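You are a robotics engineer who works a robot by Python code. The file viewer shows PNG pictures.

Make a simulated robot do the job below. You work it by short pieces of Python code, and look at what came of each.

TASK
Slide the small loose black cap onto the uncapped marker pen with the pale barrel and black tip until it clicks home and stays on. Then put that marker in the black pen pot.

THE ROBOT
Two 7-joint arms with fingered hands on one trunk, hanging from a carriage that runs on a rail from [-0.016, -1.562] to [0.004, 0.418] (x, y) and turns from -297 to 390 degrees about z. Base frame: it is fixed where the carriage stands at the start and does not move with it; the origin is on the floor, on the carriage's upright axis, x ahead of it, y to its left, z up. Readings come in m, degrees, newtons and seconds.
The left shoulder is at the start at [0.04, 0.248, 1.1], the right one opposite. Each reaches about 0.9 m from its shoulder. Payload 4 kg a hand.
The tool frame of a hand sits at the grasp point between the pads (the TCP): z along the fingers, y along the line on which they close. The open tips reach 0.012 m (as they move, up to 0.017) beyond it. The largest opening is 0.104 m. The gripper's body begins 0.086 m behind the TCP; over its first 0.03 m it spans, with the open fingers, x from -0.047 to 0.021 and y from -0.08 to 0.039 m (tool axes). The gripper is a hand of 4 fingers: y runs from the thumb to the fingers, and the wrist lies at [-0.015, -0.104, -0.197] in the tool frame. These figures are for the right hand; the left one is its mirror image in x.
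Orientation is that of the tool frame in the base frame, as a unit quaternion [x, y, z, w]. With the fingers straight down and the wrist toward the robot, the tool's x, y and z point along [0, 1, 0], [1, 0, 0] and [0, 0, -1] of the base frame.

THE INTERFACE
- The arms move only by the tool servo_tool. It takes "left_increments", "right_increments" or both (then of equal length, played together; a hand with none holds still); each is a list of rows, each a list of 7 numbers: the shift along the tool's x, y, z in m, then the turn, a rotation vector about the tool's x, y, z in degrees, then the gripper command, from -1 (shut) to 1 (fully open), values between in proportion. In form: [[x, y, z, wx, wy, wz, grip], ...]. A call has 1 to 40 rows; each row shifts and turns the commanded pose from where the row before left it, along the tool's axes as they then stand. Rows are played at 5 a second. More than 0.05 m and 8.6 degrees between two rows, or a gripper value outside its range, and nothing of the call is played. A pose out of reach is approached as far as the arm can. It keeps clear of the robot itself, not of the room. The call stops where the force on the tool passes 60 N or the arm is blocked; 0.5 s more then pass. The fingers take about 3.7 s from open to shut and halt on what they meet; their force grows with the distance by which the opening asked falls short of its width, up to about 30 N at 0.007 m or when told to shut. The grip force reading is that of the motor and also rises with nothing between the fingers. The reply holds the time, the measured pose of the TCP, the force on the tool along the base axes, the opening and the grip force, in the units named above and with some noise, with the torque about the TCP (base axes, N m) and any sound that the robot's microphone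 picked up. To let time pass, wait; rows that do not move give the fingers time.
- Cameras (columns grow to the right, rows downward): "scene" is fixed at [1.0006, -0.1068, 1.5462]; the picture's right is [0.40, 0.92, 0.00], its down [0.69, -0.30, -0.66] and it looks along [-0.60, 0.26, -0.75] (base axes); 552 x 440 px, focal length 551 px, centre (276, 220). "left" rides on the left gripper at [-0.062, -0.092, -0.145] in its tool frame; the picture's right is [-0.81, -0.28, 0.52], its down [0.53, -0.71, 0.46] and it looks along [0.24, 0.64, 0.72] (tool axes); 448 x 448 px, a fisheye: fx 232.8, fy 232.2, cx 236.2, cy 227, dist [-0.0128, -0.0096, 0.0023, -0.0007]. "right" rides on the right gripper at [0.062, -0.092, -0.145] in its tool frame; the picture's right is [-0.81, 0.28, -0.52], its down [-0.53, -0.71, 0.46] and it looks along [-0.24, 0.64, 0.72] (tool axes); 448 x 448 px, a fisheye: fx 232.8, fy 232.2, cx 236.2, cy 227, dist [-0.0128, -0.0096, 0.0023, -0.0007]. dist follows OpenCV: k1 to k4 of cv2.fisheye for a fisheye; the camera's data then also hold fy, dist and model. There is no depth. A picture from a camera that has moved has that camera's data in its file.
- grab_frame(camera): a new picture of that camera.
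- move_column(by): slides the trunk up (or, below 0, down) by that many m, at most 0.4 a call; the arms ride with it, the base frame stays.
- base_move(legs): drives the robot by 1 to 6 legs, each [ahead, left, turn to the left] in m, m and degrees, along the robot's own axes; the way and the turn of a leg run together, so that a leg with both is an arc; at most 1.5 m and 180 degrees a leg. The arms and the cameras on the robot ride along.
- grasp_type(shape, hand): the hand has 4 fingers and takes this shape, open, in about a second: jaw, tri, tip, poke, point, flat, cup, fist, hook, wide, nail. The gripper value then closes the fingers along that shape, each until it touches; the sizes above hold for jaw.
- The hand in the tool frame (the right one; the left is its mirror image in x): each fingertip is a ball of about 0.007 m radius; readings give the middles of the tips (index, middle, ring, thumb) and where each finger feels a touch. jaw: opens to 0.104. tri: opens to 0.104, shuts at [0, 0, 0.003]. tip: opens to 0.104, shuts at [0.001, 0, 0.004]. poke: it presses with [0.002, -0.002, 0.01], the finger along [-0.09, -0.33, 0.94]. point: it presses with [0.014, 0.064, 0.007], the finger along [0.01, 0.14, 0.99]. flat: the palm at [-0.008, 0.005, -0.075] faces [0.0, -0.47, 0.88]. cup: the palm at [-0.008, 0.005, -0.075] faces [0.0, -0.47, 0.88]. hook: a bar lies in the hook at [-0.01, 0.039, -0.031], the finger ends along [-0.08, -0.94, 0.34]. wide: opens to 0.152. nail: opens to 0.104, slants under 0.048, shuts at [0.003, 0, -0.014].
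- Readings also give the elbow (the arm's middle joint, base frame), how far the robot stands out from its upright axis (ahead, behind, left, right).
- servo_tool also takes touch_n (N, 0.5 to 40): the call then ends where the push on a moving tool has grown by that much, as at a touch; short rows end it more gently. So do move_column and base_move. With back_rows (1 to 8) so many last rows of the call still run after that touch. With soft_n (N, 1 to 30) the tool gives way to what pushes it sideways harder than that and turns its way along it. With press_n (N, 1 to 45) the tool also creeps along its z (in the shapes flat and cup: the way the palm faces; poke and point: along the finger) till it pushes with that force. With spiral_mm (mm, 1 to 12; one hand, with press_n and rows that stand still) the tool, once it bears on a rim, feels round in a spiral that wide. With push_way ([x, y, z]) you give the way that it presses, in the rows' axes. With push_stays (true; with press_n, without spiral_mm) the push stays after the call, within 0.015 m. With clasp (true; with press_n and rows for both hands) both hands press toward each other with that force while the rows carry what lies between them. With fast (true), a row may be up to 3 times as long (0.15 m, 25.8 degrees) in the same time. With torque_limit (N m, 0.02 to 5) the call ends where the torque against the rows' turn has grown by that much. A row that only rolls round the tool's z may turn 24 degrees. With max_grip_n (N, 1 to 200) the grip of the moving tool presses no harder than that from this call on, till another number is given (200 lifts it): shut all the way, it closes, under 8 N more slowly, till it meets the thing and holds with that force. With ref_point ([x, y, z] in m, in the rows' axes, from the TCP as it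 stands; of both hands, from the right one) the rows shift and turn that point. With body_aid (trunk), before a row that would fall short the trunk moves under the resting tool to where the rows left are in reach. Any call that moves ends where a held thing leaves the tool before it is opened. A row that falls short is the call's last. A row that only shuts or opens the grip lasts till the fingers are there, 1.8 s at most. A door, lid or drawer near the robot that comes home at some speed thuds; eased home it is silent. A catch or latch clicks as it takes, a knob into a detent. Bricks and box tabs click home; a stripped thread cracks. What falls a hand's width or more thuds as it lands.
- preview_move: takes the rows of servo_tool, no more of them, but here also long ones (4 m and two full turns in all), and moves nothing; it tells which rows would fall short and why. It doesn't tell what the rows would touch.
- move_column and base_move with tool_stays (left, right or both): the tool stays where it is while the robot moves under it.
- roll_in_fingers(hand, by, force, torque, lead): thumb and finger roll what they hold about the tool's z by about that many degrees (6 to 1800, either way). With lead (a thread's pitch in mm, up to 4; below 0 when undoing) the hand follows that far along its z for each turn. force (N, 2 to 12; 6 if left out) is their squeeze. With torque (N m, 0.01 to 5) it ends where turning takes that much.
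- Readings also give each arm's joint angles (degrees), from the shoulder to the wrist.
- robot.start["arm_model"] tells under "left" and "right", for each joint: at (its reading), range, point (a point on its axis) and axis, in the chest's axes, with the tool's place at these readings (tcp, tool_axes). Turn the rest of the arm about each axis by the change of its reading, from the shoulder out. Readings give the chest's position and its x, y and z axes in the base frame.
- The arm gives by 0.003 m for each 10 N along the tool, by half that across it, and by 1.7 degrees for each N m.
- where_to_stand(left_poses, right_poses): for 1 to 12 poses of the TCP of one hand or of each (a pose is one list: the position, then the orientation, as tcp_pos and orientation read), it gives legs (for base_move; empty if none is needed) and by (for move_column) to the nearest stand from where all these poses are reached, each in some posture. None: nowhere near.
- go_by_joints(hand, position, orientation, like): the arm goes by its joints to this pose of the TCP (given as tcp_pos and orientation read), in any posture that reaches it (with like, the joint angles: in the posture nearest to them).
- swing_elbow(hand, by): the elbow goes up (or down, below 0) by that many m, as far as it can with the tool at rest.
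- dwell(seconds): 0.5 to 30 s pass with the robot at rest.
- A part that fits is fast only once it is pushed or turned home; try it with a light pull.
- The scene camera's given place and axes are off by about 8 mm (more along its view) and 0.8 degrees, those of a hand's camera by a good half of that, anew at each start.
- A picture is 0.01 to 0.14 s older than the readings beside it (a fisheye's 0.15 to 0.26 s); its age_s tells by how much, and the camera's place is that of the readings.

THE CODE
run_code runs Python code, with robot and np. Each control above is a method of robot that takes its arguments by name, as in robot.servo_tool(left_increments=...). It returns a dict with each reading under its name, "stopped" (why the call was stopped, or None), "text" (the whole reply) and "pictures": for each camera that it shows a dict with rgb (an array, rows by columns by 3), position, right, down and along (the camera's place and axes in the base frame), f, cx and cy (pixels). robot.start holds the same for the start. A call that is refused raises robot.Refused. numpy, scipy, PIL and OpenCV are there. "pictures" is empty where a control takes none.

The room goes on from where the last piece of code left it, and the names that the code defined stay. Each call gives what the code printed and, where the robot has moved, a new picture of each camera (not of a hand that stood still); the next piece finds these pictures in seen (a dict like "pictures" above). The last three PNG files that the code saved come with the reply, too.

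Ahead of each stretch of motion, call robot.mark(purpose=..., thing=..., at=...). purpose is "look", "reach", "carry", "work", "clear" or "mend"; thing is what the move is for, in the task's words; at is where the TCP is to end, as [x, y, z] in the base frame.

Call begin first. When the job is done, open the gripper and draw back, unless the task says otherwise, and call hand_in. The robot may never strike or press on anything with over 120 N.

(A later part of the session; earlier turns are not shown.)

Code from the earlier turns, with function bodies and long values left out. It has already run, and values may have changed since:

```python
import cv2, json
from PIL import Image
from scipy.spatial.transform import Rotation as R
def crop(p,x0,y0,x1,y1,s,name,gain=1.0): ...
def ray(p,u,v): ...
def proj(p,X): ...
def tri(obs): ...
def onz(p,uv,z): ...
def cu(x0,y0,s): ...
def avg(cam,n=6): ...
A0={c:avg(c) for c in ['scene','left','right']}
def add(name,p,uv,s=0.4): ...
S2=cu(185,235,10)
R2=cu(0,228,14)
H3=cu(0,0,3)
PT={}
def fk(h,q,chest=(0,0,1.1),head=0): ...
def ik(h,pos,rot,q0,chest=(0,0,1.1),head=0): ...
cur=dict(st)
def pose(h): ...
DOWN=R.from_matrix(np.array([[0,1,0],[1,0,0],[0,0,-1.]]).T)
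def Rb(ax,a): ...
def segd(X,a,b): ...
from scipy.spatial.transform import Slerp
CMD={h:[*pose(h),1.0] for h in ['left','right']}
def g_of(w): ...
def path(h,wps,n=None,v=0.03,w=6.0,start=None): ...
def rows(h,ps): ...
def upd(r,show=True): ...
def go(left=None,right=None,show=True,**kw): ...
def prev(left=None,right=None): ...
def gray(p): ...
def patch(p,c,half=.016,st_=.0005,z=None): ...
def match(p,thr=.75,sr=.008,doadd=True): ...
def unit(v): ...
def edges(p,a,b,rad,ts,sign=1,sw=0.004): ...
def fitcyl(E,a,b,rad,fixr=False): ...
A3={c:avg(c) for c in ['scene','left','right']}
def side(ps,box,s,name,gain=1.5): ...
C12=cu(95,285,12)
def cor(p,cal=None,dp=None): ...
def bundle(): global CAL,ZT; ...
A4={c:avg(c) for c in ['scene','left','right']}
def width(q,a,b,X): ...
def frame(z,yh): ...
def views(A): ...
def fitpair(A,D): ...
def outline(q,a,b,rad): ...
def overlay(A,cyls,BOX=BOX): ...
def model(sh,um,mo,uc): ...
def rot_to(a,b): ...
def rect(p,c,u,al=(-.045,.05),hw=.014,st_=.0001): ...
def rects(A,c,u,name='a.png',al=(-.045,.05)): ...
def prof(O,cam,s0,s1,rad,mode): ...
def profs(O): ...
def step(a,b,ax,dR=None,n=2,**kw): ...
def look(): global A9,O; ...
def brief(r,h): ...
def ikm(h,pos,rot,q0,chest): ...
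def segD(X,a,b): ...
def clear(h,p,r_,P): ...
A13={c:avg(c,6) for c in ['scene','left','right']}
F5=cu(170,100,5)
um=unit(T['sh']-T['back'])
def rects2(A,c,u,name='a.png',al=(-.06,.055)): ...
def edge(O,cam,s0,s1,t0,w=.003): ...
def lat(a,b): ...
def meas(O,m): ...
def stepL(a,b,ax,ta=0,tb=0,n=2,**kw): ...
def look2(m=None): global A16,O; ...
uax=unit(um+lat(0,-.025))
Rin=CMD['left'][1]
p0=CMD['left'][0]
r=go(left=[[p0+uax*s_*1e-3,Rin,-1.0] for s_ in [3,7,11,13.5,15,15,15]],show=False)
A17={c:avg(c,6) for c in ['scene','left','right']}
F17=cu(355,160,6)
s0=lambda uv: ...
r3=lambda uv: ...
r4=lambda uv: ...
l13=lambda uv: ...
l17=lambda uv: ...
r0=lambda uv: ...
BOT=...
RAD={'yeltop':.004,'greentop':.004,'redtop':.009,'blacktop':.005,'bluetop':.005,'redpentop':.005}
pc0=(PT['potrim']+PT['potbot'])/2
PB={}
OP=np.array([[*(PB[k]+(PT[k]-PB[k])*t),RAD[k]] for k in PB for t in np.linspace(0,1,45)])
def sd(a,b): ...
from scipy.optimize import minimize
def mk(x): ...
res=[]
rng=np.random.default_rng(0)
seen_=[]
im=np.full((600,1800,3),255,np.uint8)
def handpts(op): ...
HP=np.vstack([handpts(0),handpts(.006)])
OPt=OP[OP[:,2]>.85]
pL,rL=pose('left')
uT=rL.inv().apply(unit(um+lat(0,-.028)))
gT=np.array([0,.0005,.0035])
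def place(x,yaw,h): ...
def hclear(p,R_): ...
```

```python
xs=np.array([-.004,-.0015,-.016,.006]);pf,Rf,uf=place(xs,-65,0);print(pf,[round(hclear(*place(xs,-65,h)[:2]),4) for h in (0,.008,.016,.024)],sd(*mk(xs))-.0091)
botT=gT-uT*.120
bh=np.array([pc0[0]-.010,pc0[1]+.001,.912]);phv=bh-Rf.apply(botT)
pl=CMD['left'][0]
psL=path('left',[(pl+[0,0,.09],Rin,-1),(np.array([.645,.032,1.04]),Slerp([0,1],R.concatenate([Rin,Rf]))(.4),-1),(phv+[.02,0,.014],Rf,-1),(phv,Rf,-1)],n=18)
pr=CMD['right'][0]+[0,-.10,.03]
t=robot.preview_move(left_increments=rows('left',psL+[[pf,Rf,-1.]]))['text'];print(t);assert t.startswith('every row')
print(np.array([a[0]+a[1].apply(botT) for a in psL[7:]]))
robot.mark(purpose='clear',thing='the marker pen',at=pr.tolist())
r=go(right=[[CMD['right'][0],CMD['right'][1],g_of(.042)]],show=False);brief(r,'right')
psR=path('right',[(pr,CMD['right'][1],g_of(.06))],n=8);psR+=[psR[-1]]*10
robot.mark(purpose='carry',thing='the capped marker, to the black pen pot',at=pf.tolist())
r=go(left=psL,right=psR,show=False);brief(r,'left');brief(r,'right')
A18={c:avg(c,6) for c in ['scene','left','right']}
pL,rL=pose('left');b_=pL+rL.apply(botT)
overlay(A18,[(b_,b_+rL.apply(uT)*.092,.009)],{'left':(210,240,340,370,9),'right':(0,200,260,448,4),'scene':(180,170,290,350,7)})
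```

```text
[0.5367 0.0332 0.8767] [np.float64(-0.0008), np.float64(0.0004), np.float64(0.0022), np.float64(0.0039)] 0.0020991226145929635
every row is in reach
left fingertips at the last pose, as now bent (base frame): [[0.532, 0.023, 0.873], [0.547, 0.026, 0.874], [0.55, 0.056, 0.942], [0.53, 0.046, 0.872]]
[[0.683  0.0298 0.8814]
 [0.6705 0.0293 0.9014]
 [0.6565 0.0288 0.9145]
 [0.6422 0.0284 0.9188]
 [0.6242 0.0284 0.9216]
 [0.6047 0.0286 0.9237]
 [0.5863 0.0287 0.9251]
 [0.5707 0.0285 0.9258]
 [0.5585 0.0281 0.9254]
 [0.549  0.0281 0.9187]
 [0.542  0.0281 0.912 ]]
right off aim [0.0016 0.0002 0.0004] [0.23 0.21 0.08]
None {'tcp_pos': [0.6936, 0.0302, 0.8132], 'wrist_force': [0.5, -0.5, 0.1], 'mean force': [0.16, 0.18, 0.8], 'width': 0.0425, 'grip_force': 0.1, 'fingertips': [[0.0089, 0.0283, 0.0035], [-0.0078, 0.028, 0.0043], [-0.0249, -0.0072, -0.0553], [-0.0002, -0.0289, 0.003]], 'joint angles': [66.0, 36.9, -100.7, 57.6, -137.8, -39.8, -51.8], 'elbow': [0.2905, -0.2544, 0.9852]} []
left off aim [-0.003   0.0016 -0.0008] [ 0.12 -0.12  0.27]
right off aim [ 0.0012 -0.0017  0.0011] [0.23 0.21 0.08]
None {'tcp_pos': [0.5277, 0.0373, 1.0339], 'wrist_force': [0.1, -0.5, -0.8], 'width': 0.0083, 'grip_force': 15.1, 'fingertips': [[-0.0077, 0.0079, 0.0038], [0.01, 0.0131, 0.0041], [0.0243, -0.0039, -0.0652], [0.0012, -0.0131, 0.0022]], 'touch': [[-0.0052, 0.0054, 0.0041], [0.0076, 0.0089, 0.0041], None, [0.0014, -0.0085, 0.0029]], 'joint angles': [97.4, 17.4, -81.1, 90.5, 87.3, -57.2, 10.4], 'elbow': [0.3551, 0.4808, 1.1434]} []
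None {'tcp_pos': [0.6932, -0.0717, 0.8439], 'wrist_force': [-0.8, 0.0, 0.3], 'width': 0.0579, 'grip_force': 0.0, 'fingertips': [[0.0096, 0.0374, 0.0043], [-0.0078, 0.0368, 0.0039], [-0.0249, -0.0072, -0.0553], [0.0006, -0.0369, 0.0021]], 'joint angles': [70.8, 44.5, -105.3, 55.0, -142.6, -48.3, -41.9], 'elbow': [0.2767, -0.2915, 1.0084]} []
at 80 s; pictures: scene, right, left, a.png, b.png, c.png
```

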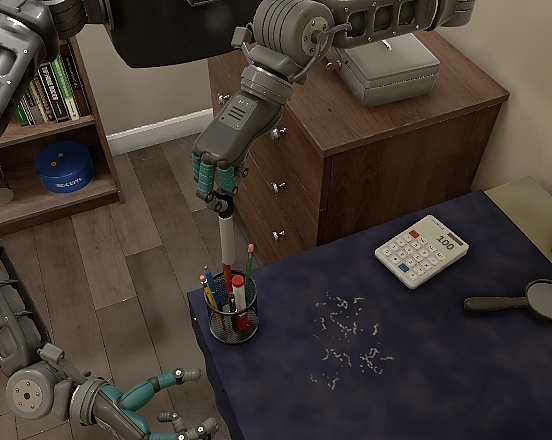

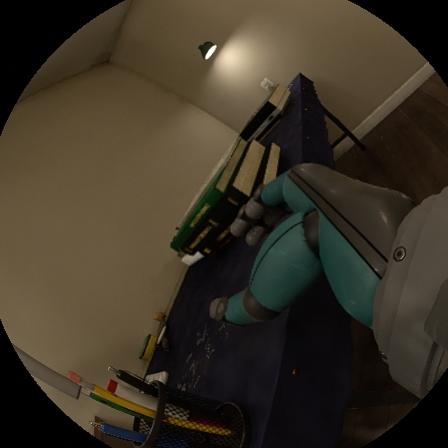

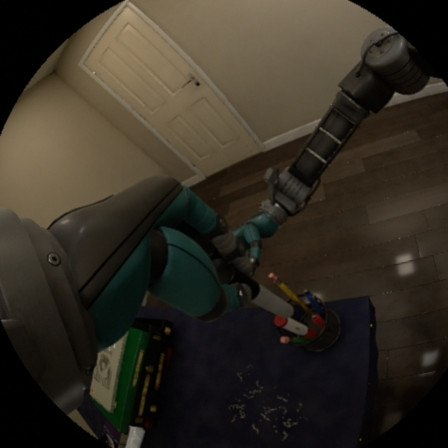

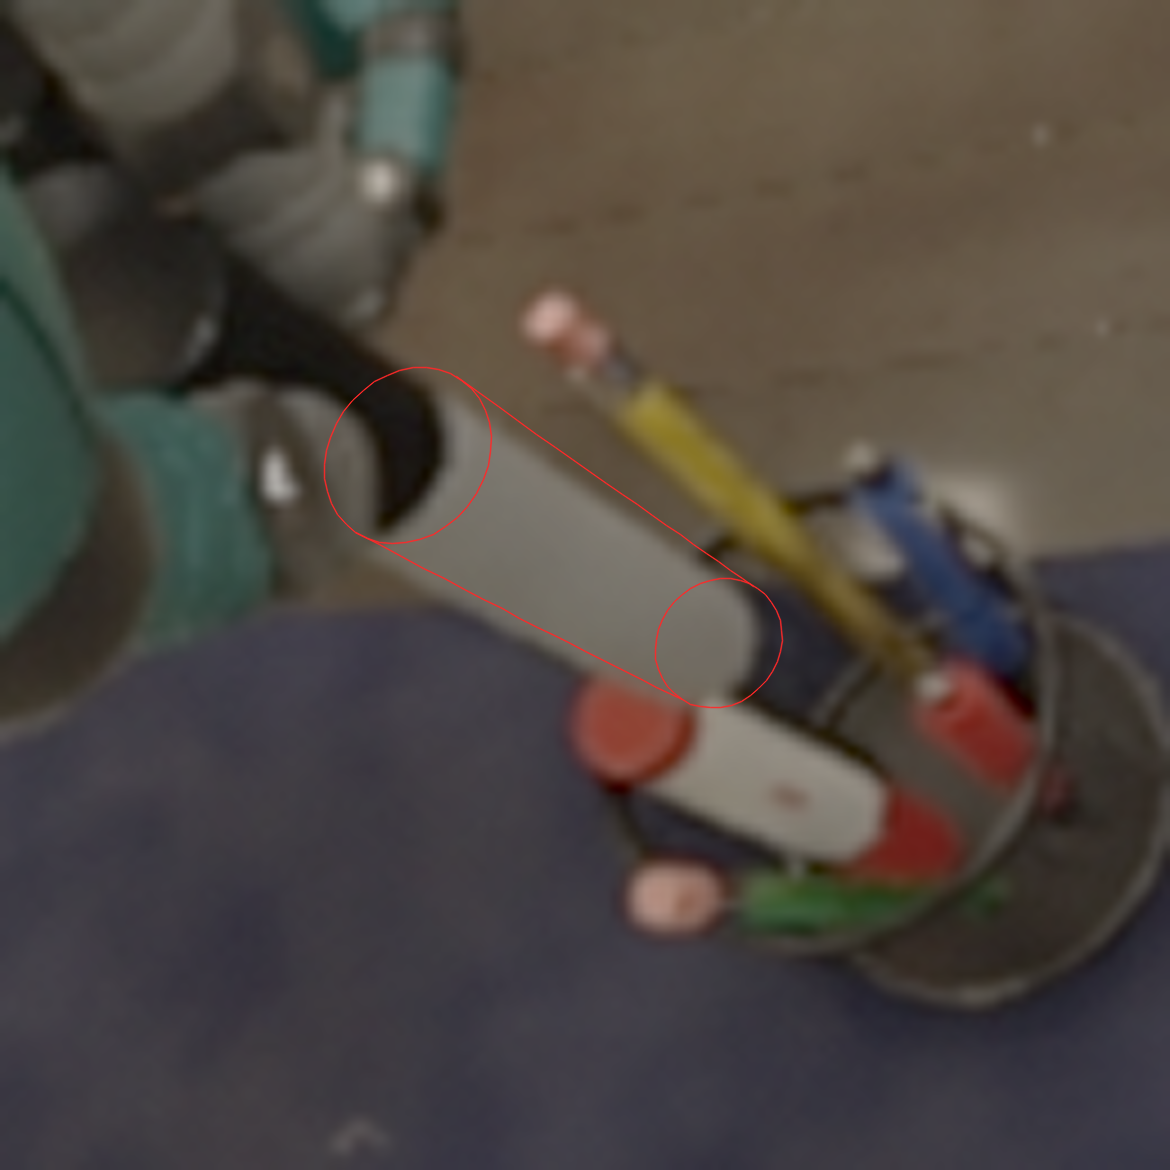

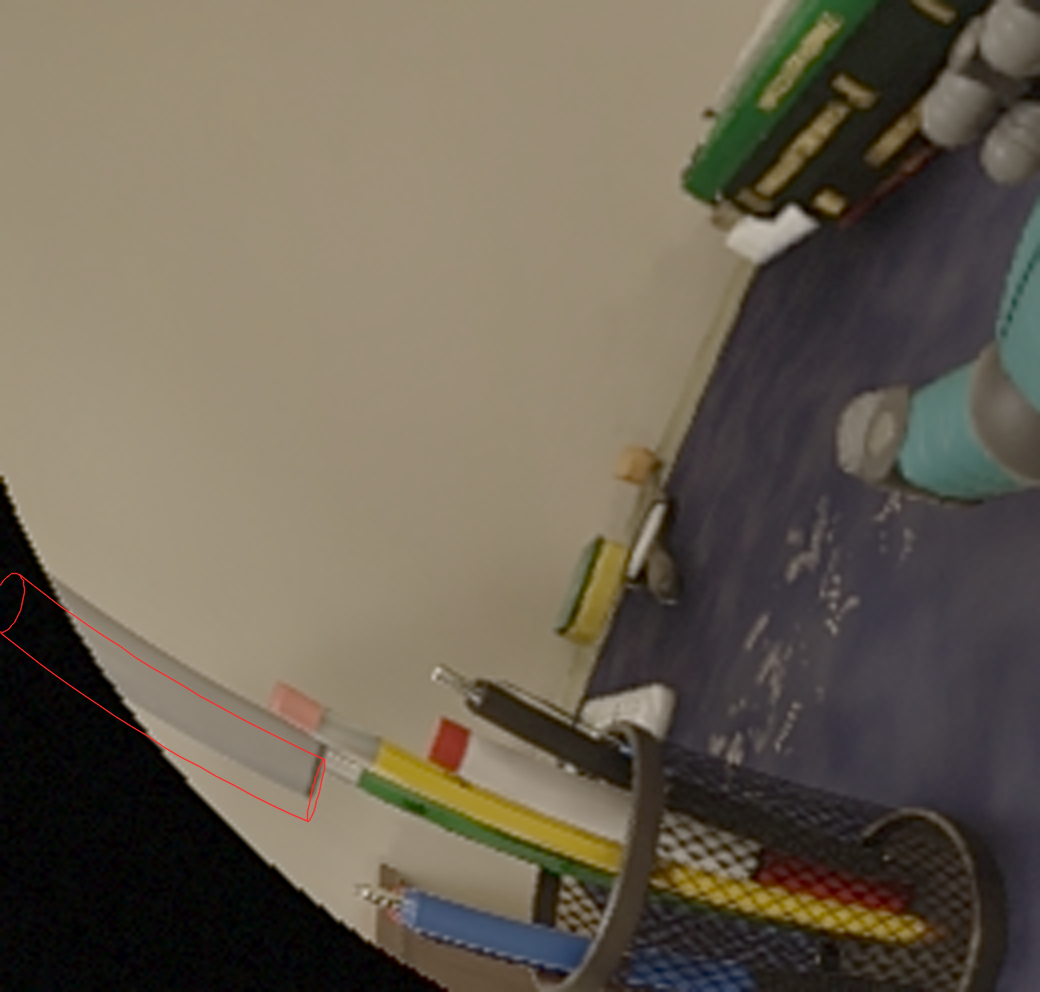

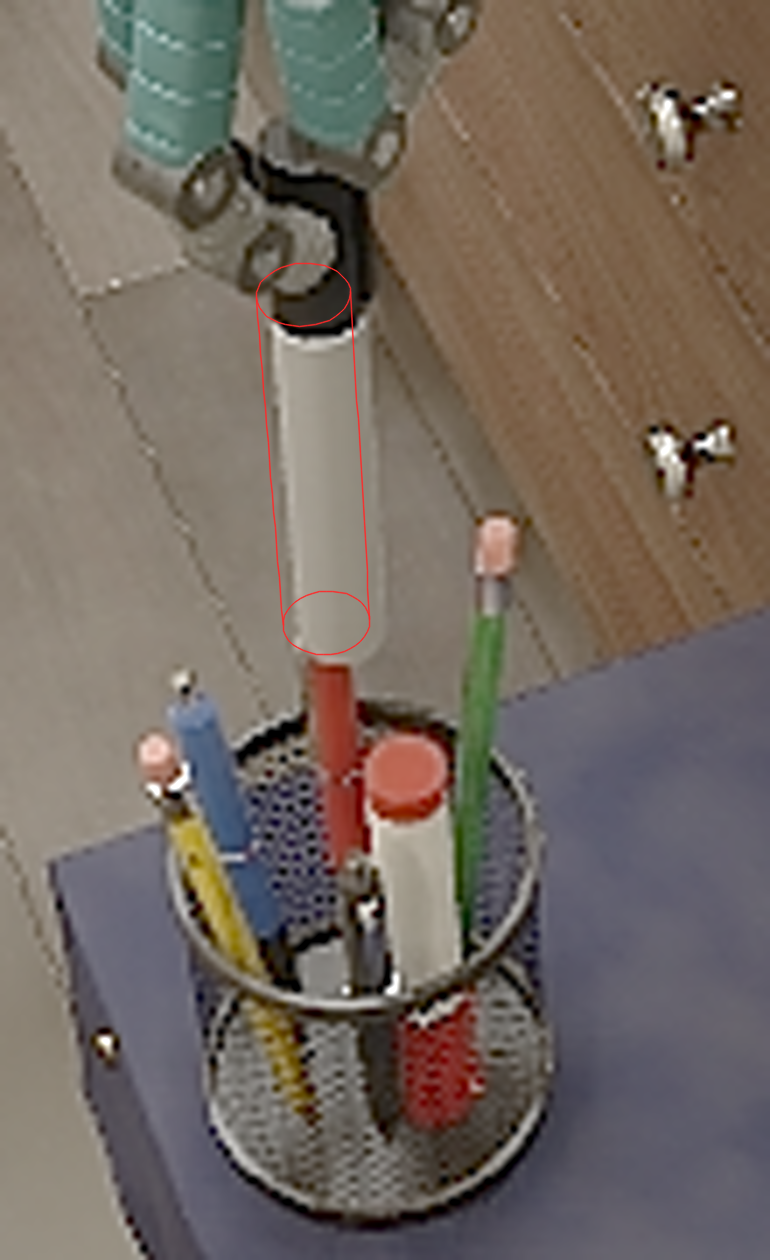

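```python
G={'scene':(cu(180,170,7),(340,633),{'redtop':(406,768),'yeltop':(156,748),'bluetop':(182,682)}),
'left':(cu(210,240,9),(697,645),{'redtop':(628,725),'yeltop':(548,318),'bluetop':(860,458),'redpentop':(932,685)}),
'right':(cu(0,200,4),(317,768),{'yeltop':(274,693),'blacktop':(435,671),'bluetop':(357,890),'redtop':(436,747)})}
ob=[]
for c,(f,uv,ref) in G.items():
    q=cor(A18[c]);d=np.array([proj(q,PT[k])-f(*v) for k,v in ref.items()]);print(c,d.mean(0),d.std(0));ob.append((q,np.array(f(*uv))+d.mean(0)))
bm,e=tri(ob);print(bm,e,((bm-pc0)*1000).round(1),'planned',bh)
err=bm-bh;err[2]=0
assert np.linalg.norm(err)<.005
pend=pf-err+[0,0,.030]-[.001,-.0005,0]
ps=path('left',[(phv-err-[0,0,.015],Rf,-1),(pend,Rf,-1)],n=26)
r=go(left=ps,touch_n=1.2,show=False);brief(r,'left')
A19={c:avg(c,6) for c in ['scene','left','right']}
BOX3={'left':(170,150,370,400,5),'right':(20,310,260,448,6),'scene':(180,220,290,350,9)}
overlay(A19,[],BOX3)
```

```text
scene [ 0.0449 -0.002 ] [0.1333 0.2624]
left [-0.7058  1.4542] [0.1985 0.4261]
right [1.356  0.9583] [1.455  0.5513]
[0.5437 0.0319 0.9112] [0.0005, 0.0005, 0.0009] [ -8.3   4.8 115.3] planned [0.542  0.0281 0.912 ]
left off aim [-0.0019  0.001  -0.0001] [ 0.23 -0.1   0.28]
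None {'tcp_pos': [0.5321, 0.0308, 0.9066], 'wrist_force': [-0.4, 0.3, 0.7], 'width': 0.0085, 'grip_force': 15.6, 'fingertips': [[-0.0086, 0.0079, 0.0043], [0.0095, 0.0119, 0.0032], [0.0243, -0.0039, -0.0652], [0.0008, -0.0134, 0.0023]], 'touch': [[-0.0057, 0.0048, 0.0041], [0.0071, 0.0089, 0.0038], None, [0.0012, -0.0087, 0.0037]], 'joint angles': [87.6, 17.6, -88.5, 92.2, 76.1, -47.3, 13.1], 'elbow': [0.3607, 0.4809, 1.0843]} []
at 87 s; pictures: scene, left, a.png, b.png, c.png
```

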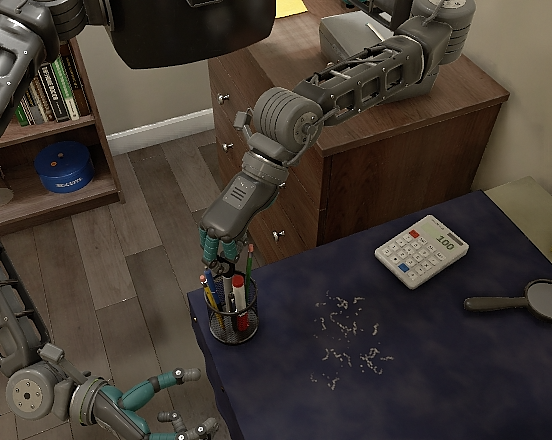

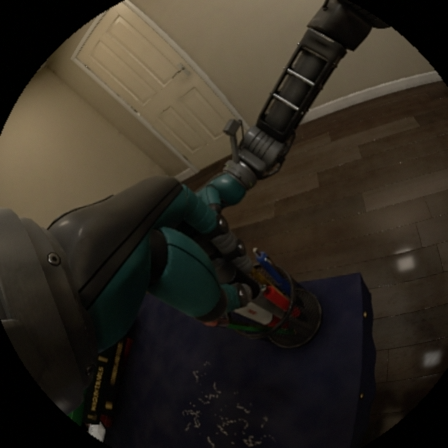

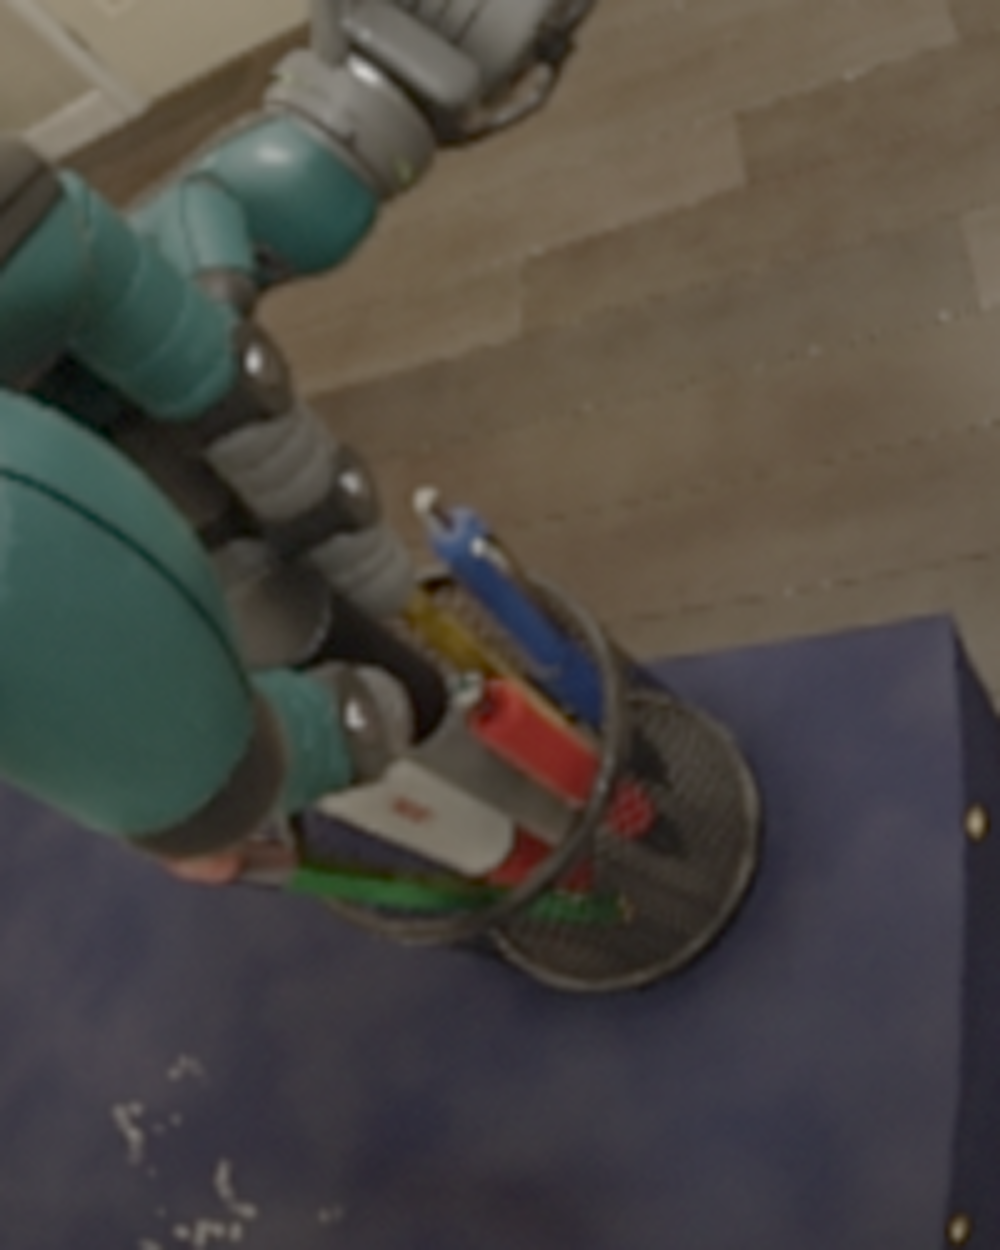

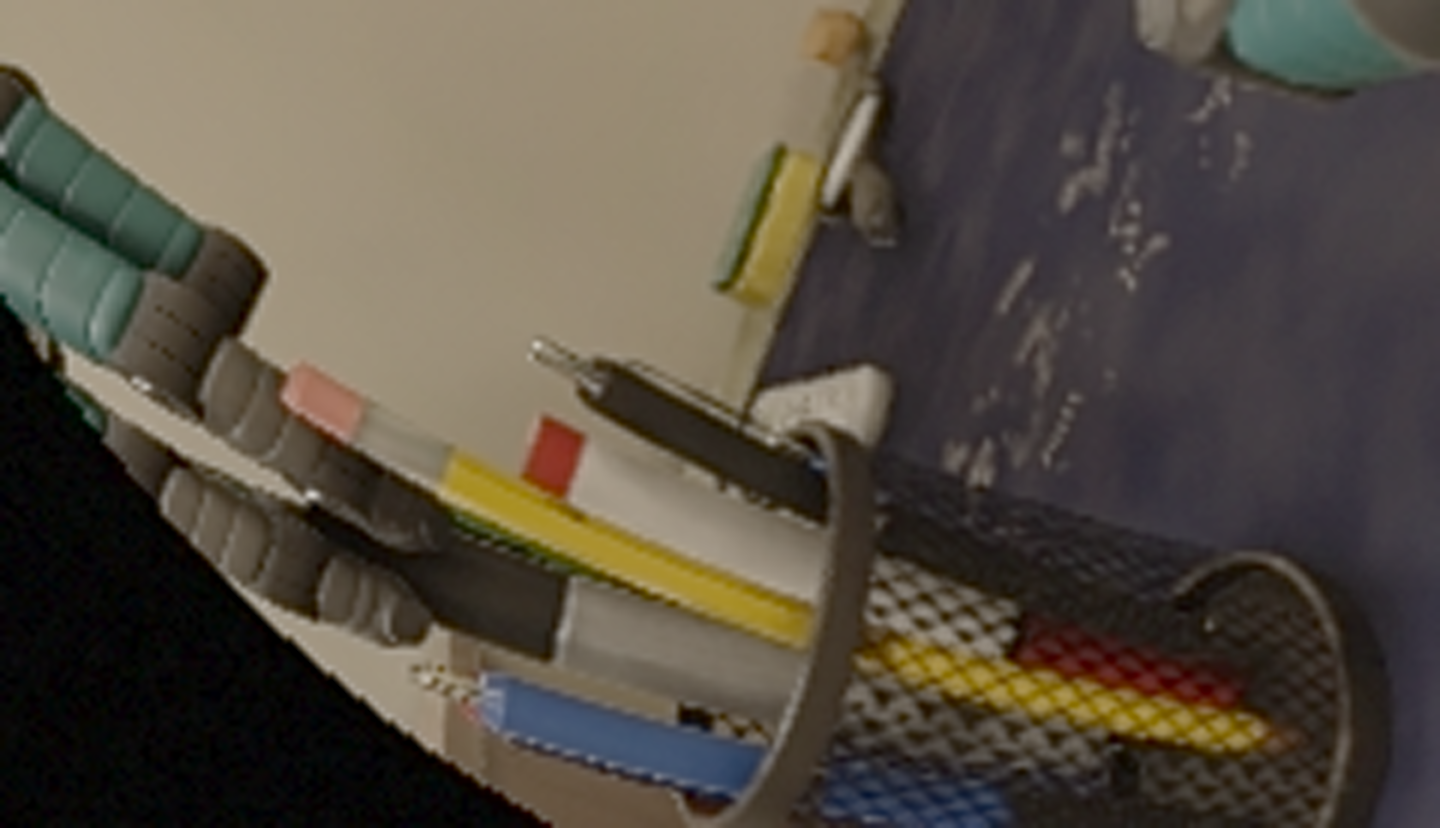

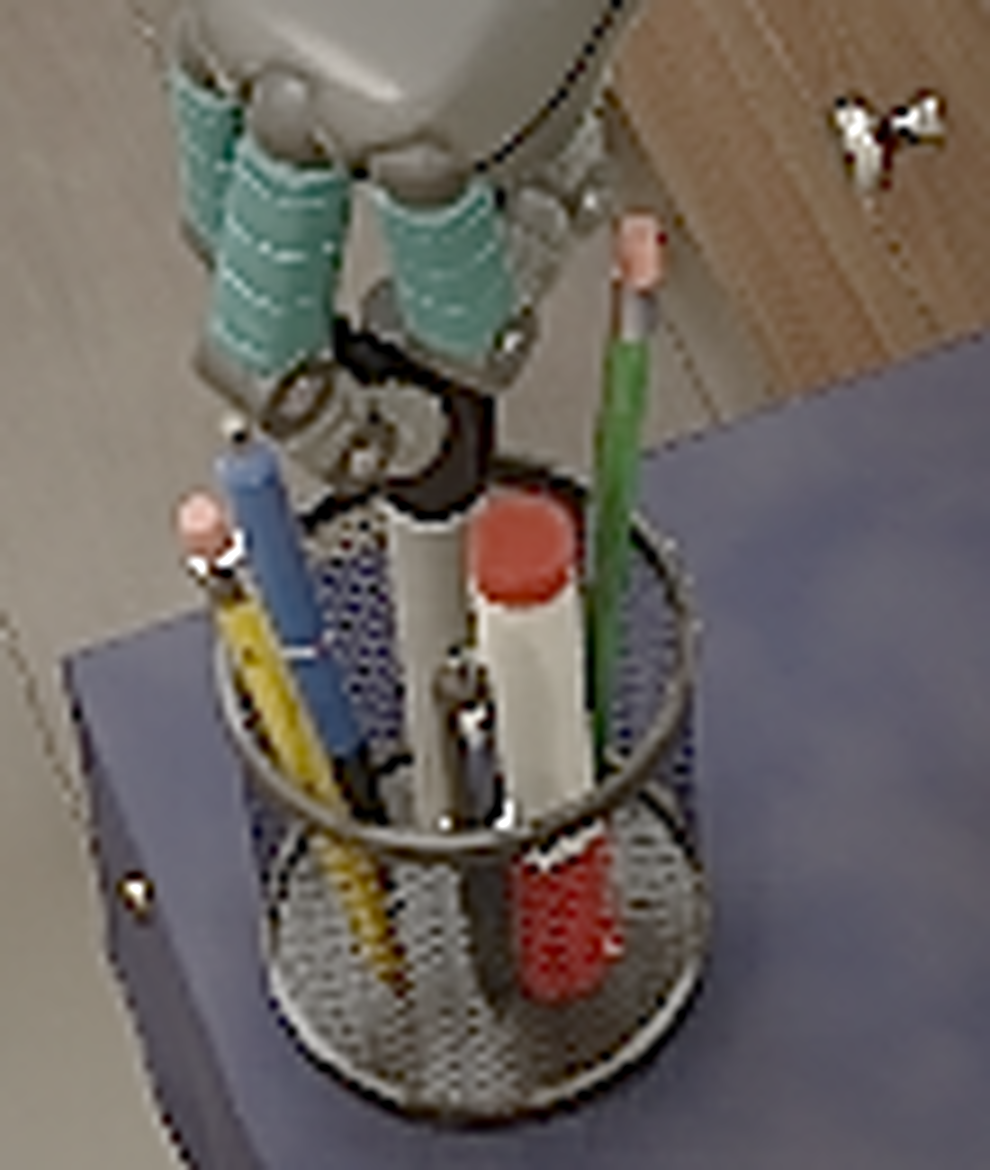

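```python
p0=CMD['left'][0];p1=p0+[.002,0,-.035];z0=cur['left_tcp_pos'][2]
r=go(left=[[p0+(p1-p0)*t,Rf,-1.0] for t in np.linspace(0,1,13)[1:]],touch_n=1.0,show=False);brief(r,'left')
if r['stopped']: CMD['left']=[p0+(p1-p0)*(z0-cur['left_tcp_pos'][2])/.035,Rf,-1.0]
A19={c:avg(c,6) for c in ['scene','left','right']}
overlay(A19,[],BOX3)
```

```text
left off aim [-0.0037  0.0006  0.0054] [ 0.23 -0.1   0.28]
stopped in row 12 (left hand): the force on the tool changed by as much as was asked; the commanded pose now lies on the row's line, as far along as the tool got {'tcp_pos': [0.5323, 0.0304, 0.8771], 'wrist_force': [-0.7, -0.9, -0.2], 'width': 0.0086, 'grip_force': 15.7, 'fingertips': [[-0.0086, 0.0079, 0.0043], [0.0095, 0.0119, 0.0032], [0.0243, -0.0039, -0.0652], [0.0008, -0.0134, 0.0023]], 'touch': [[-0.0066, 0.0054, 0.0041], [0.007, 0.0094, 0.0032], None, [0.0009, -0.0083, 0.0034]], 'joint angles': [85.0, 17.4, -90.4, 91.4, 73.4, -44.7, 13.3], 'elbow': [0.361, 0.4816, 1.0728]} []
at 90 s; pictures: scene, left, a.png, b.png, c.png
```

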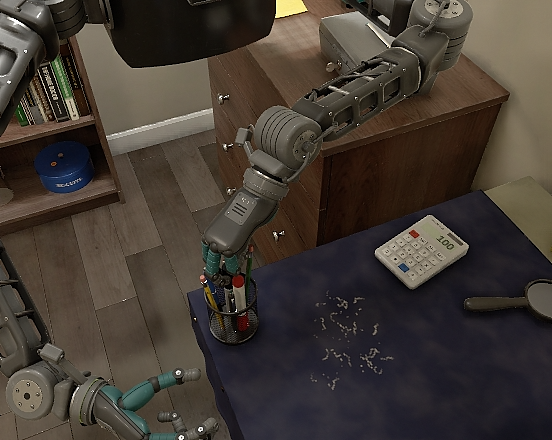

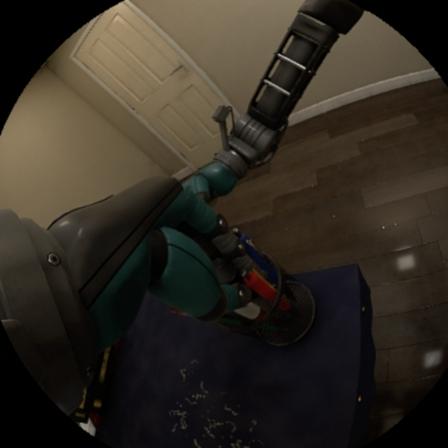

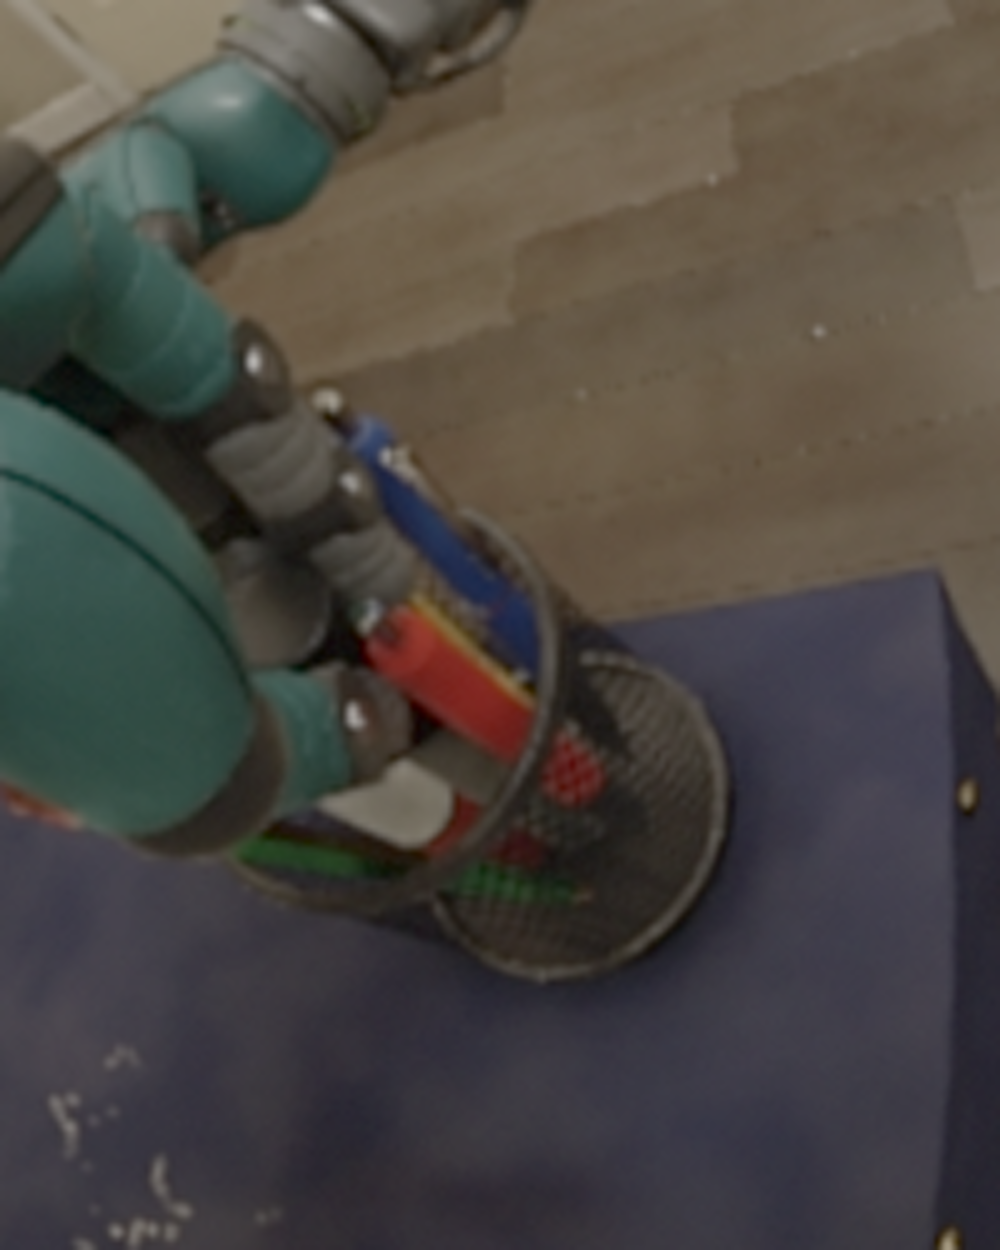

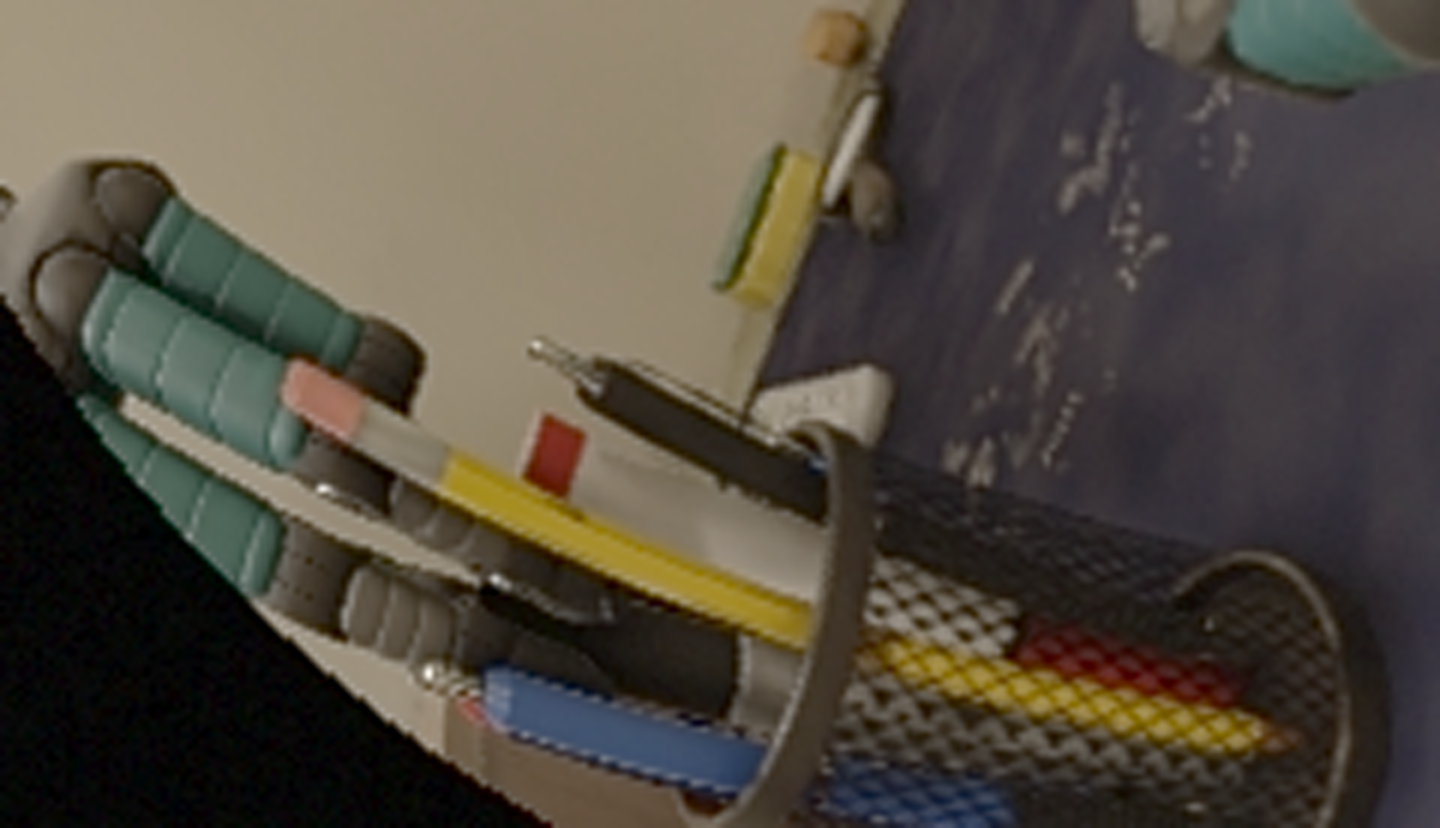

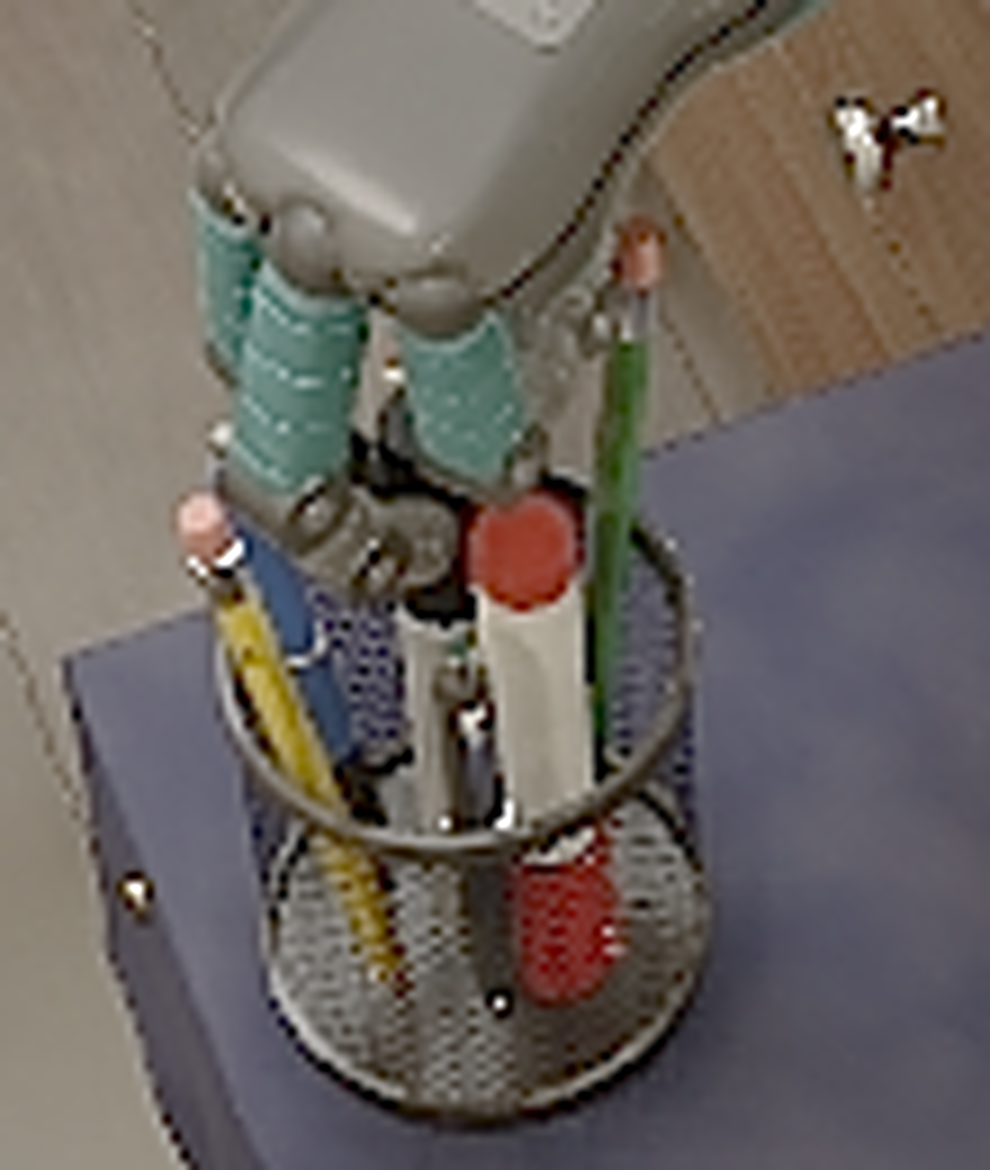

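```python
p0=CMD['left'][0];pe=p0+[.02,.07,.15]
robot.mark(purpose='clear',thing='the capped marker in the black pen pot',at=pe.tolist())
r=go(left=[[p0,Rf,g_of(.021)]],show=False);brief(r,'left')
r=go(left=path('left',[(p0+[0,0,.03],Rf,g_of(.021))],n=4),show=False);brief(r,'left')
A20={c:avg(c,4) for c in ['scene','left','right']}
overlay(A20,[],BOX3)
```

```text
left off aim [-0.001   0.0012 -0.0006] [ 0.23 -0.1   0.28]
None {'tcp_pos': [0.5347, 0.031, 0.8766], 'wrist_force': [-0.2, -0.6, -0.7], 'mean force': [-0.01, 0.1, 0.39], 'width': 0.0235, 'grip_force': 0.1, 'fingertips': [[-0.0084, 0.018, 0.0032], [0.0097, 0.0174, 0.0047], [0.0253, -0.0072, -0.0557], [0.0, -0.0188, 0.0033]], 'joint angles': [85.0, 17.3, -90.4, 91.2, 73.5, -44.7, 13.1], 'elbow': [0.3574, 0.4827, 1.0719]} []
left off aim [-0.0021  0.0014 -0.0003] [ 0.23 -0.1   0.28]
None {'tcp_pos': [0.5336, 0.0312, 0.9069], 'wrist_force': [0.0, -0.3, 0.0], 'width': 0.0235, 'grip_force': 0.0, 'fingertips': [[-0.0084, 0.018, 0.0032], [0.0097, 0.0174, 0.0047], [0.0253, -0.0072, -0.0557], [0.0, -0.0188, 0.0033]], 'joint angles': [87.0, 17.5, -88.3, 91.9, 75.8, -47.3, 12.7], 'elbow': [0.3592, 0.4834, 1.0849]} []
at 92 s; pictures: scene, left, a.png, b.png, c.png
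```

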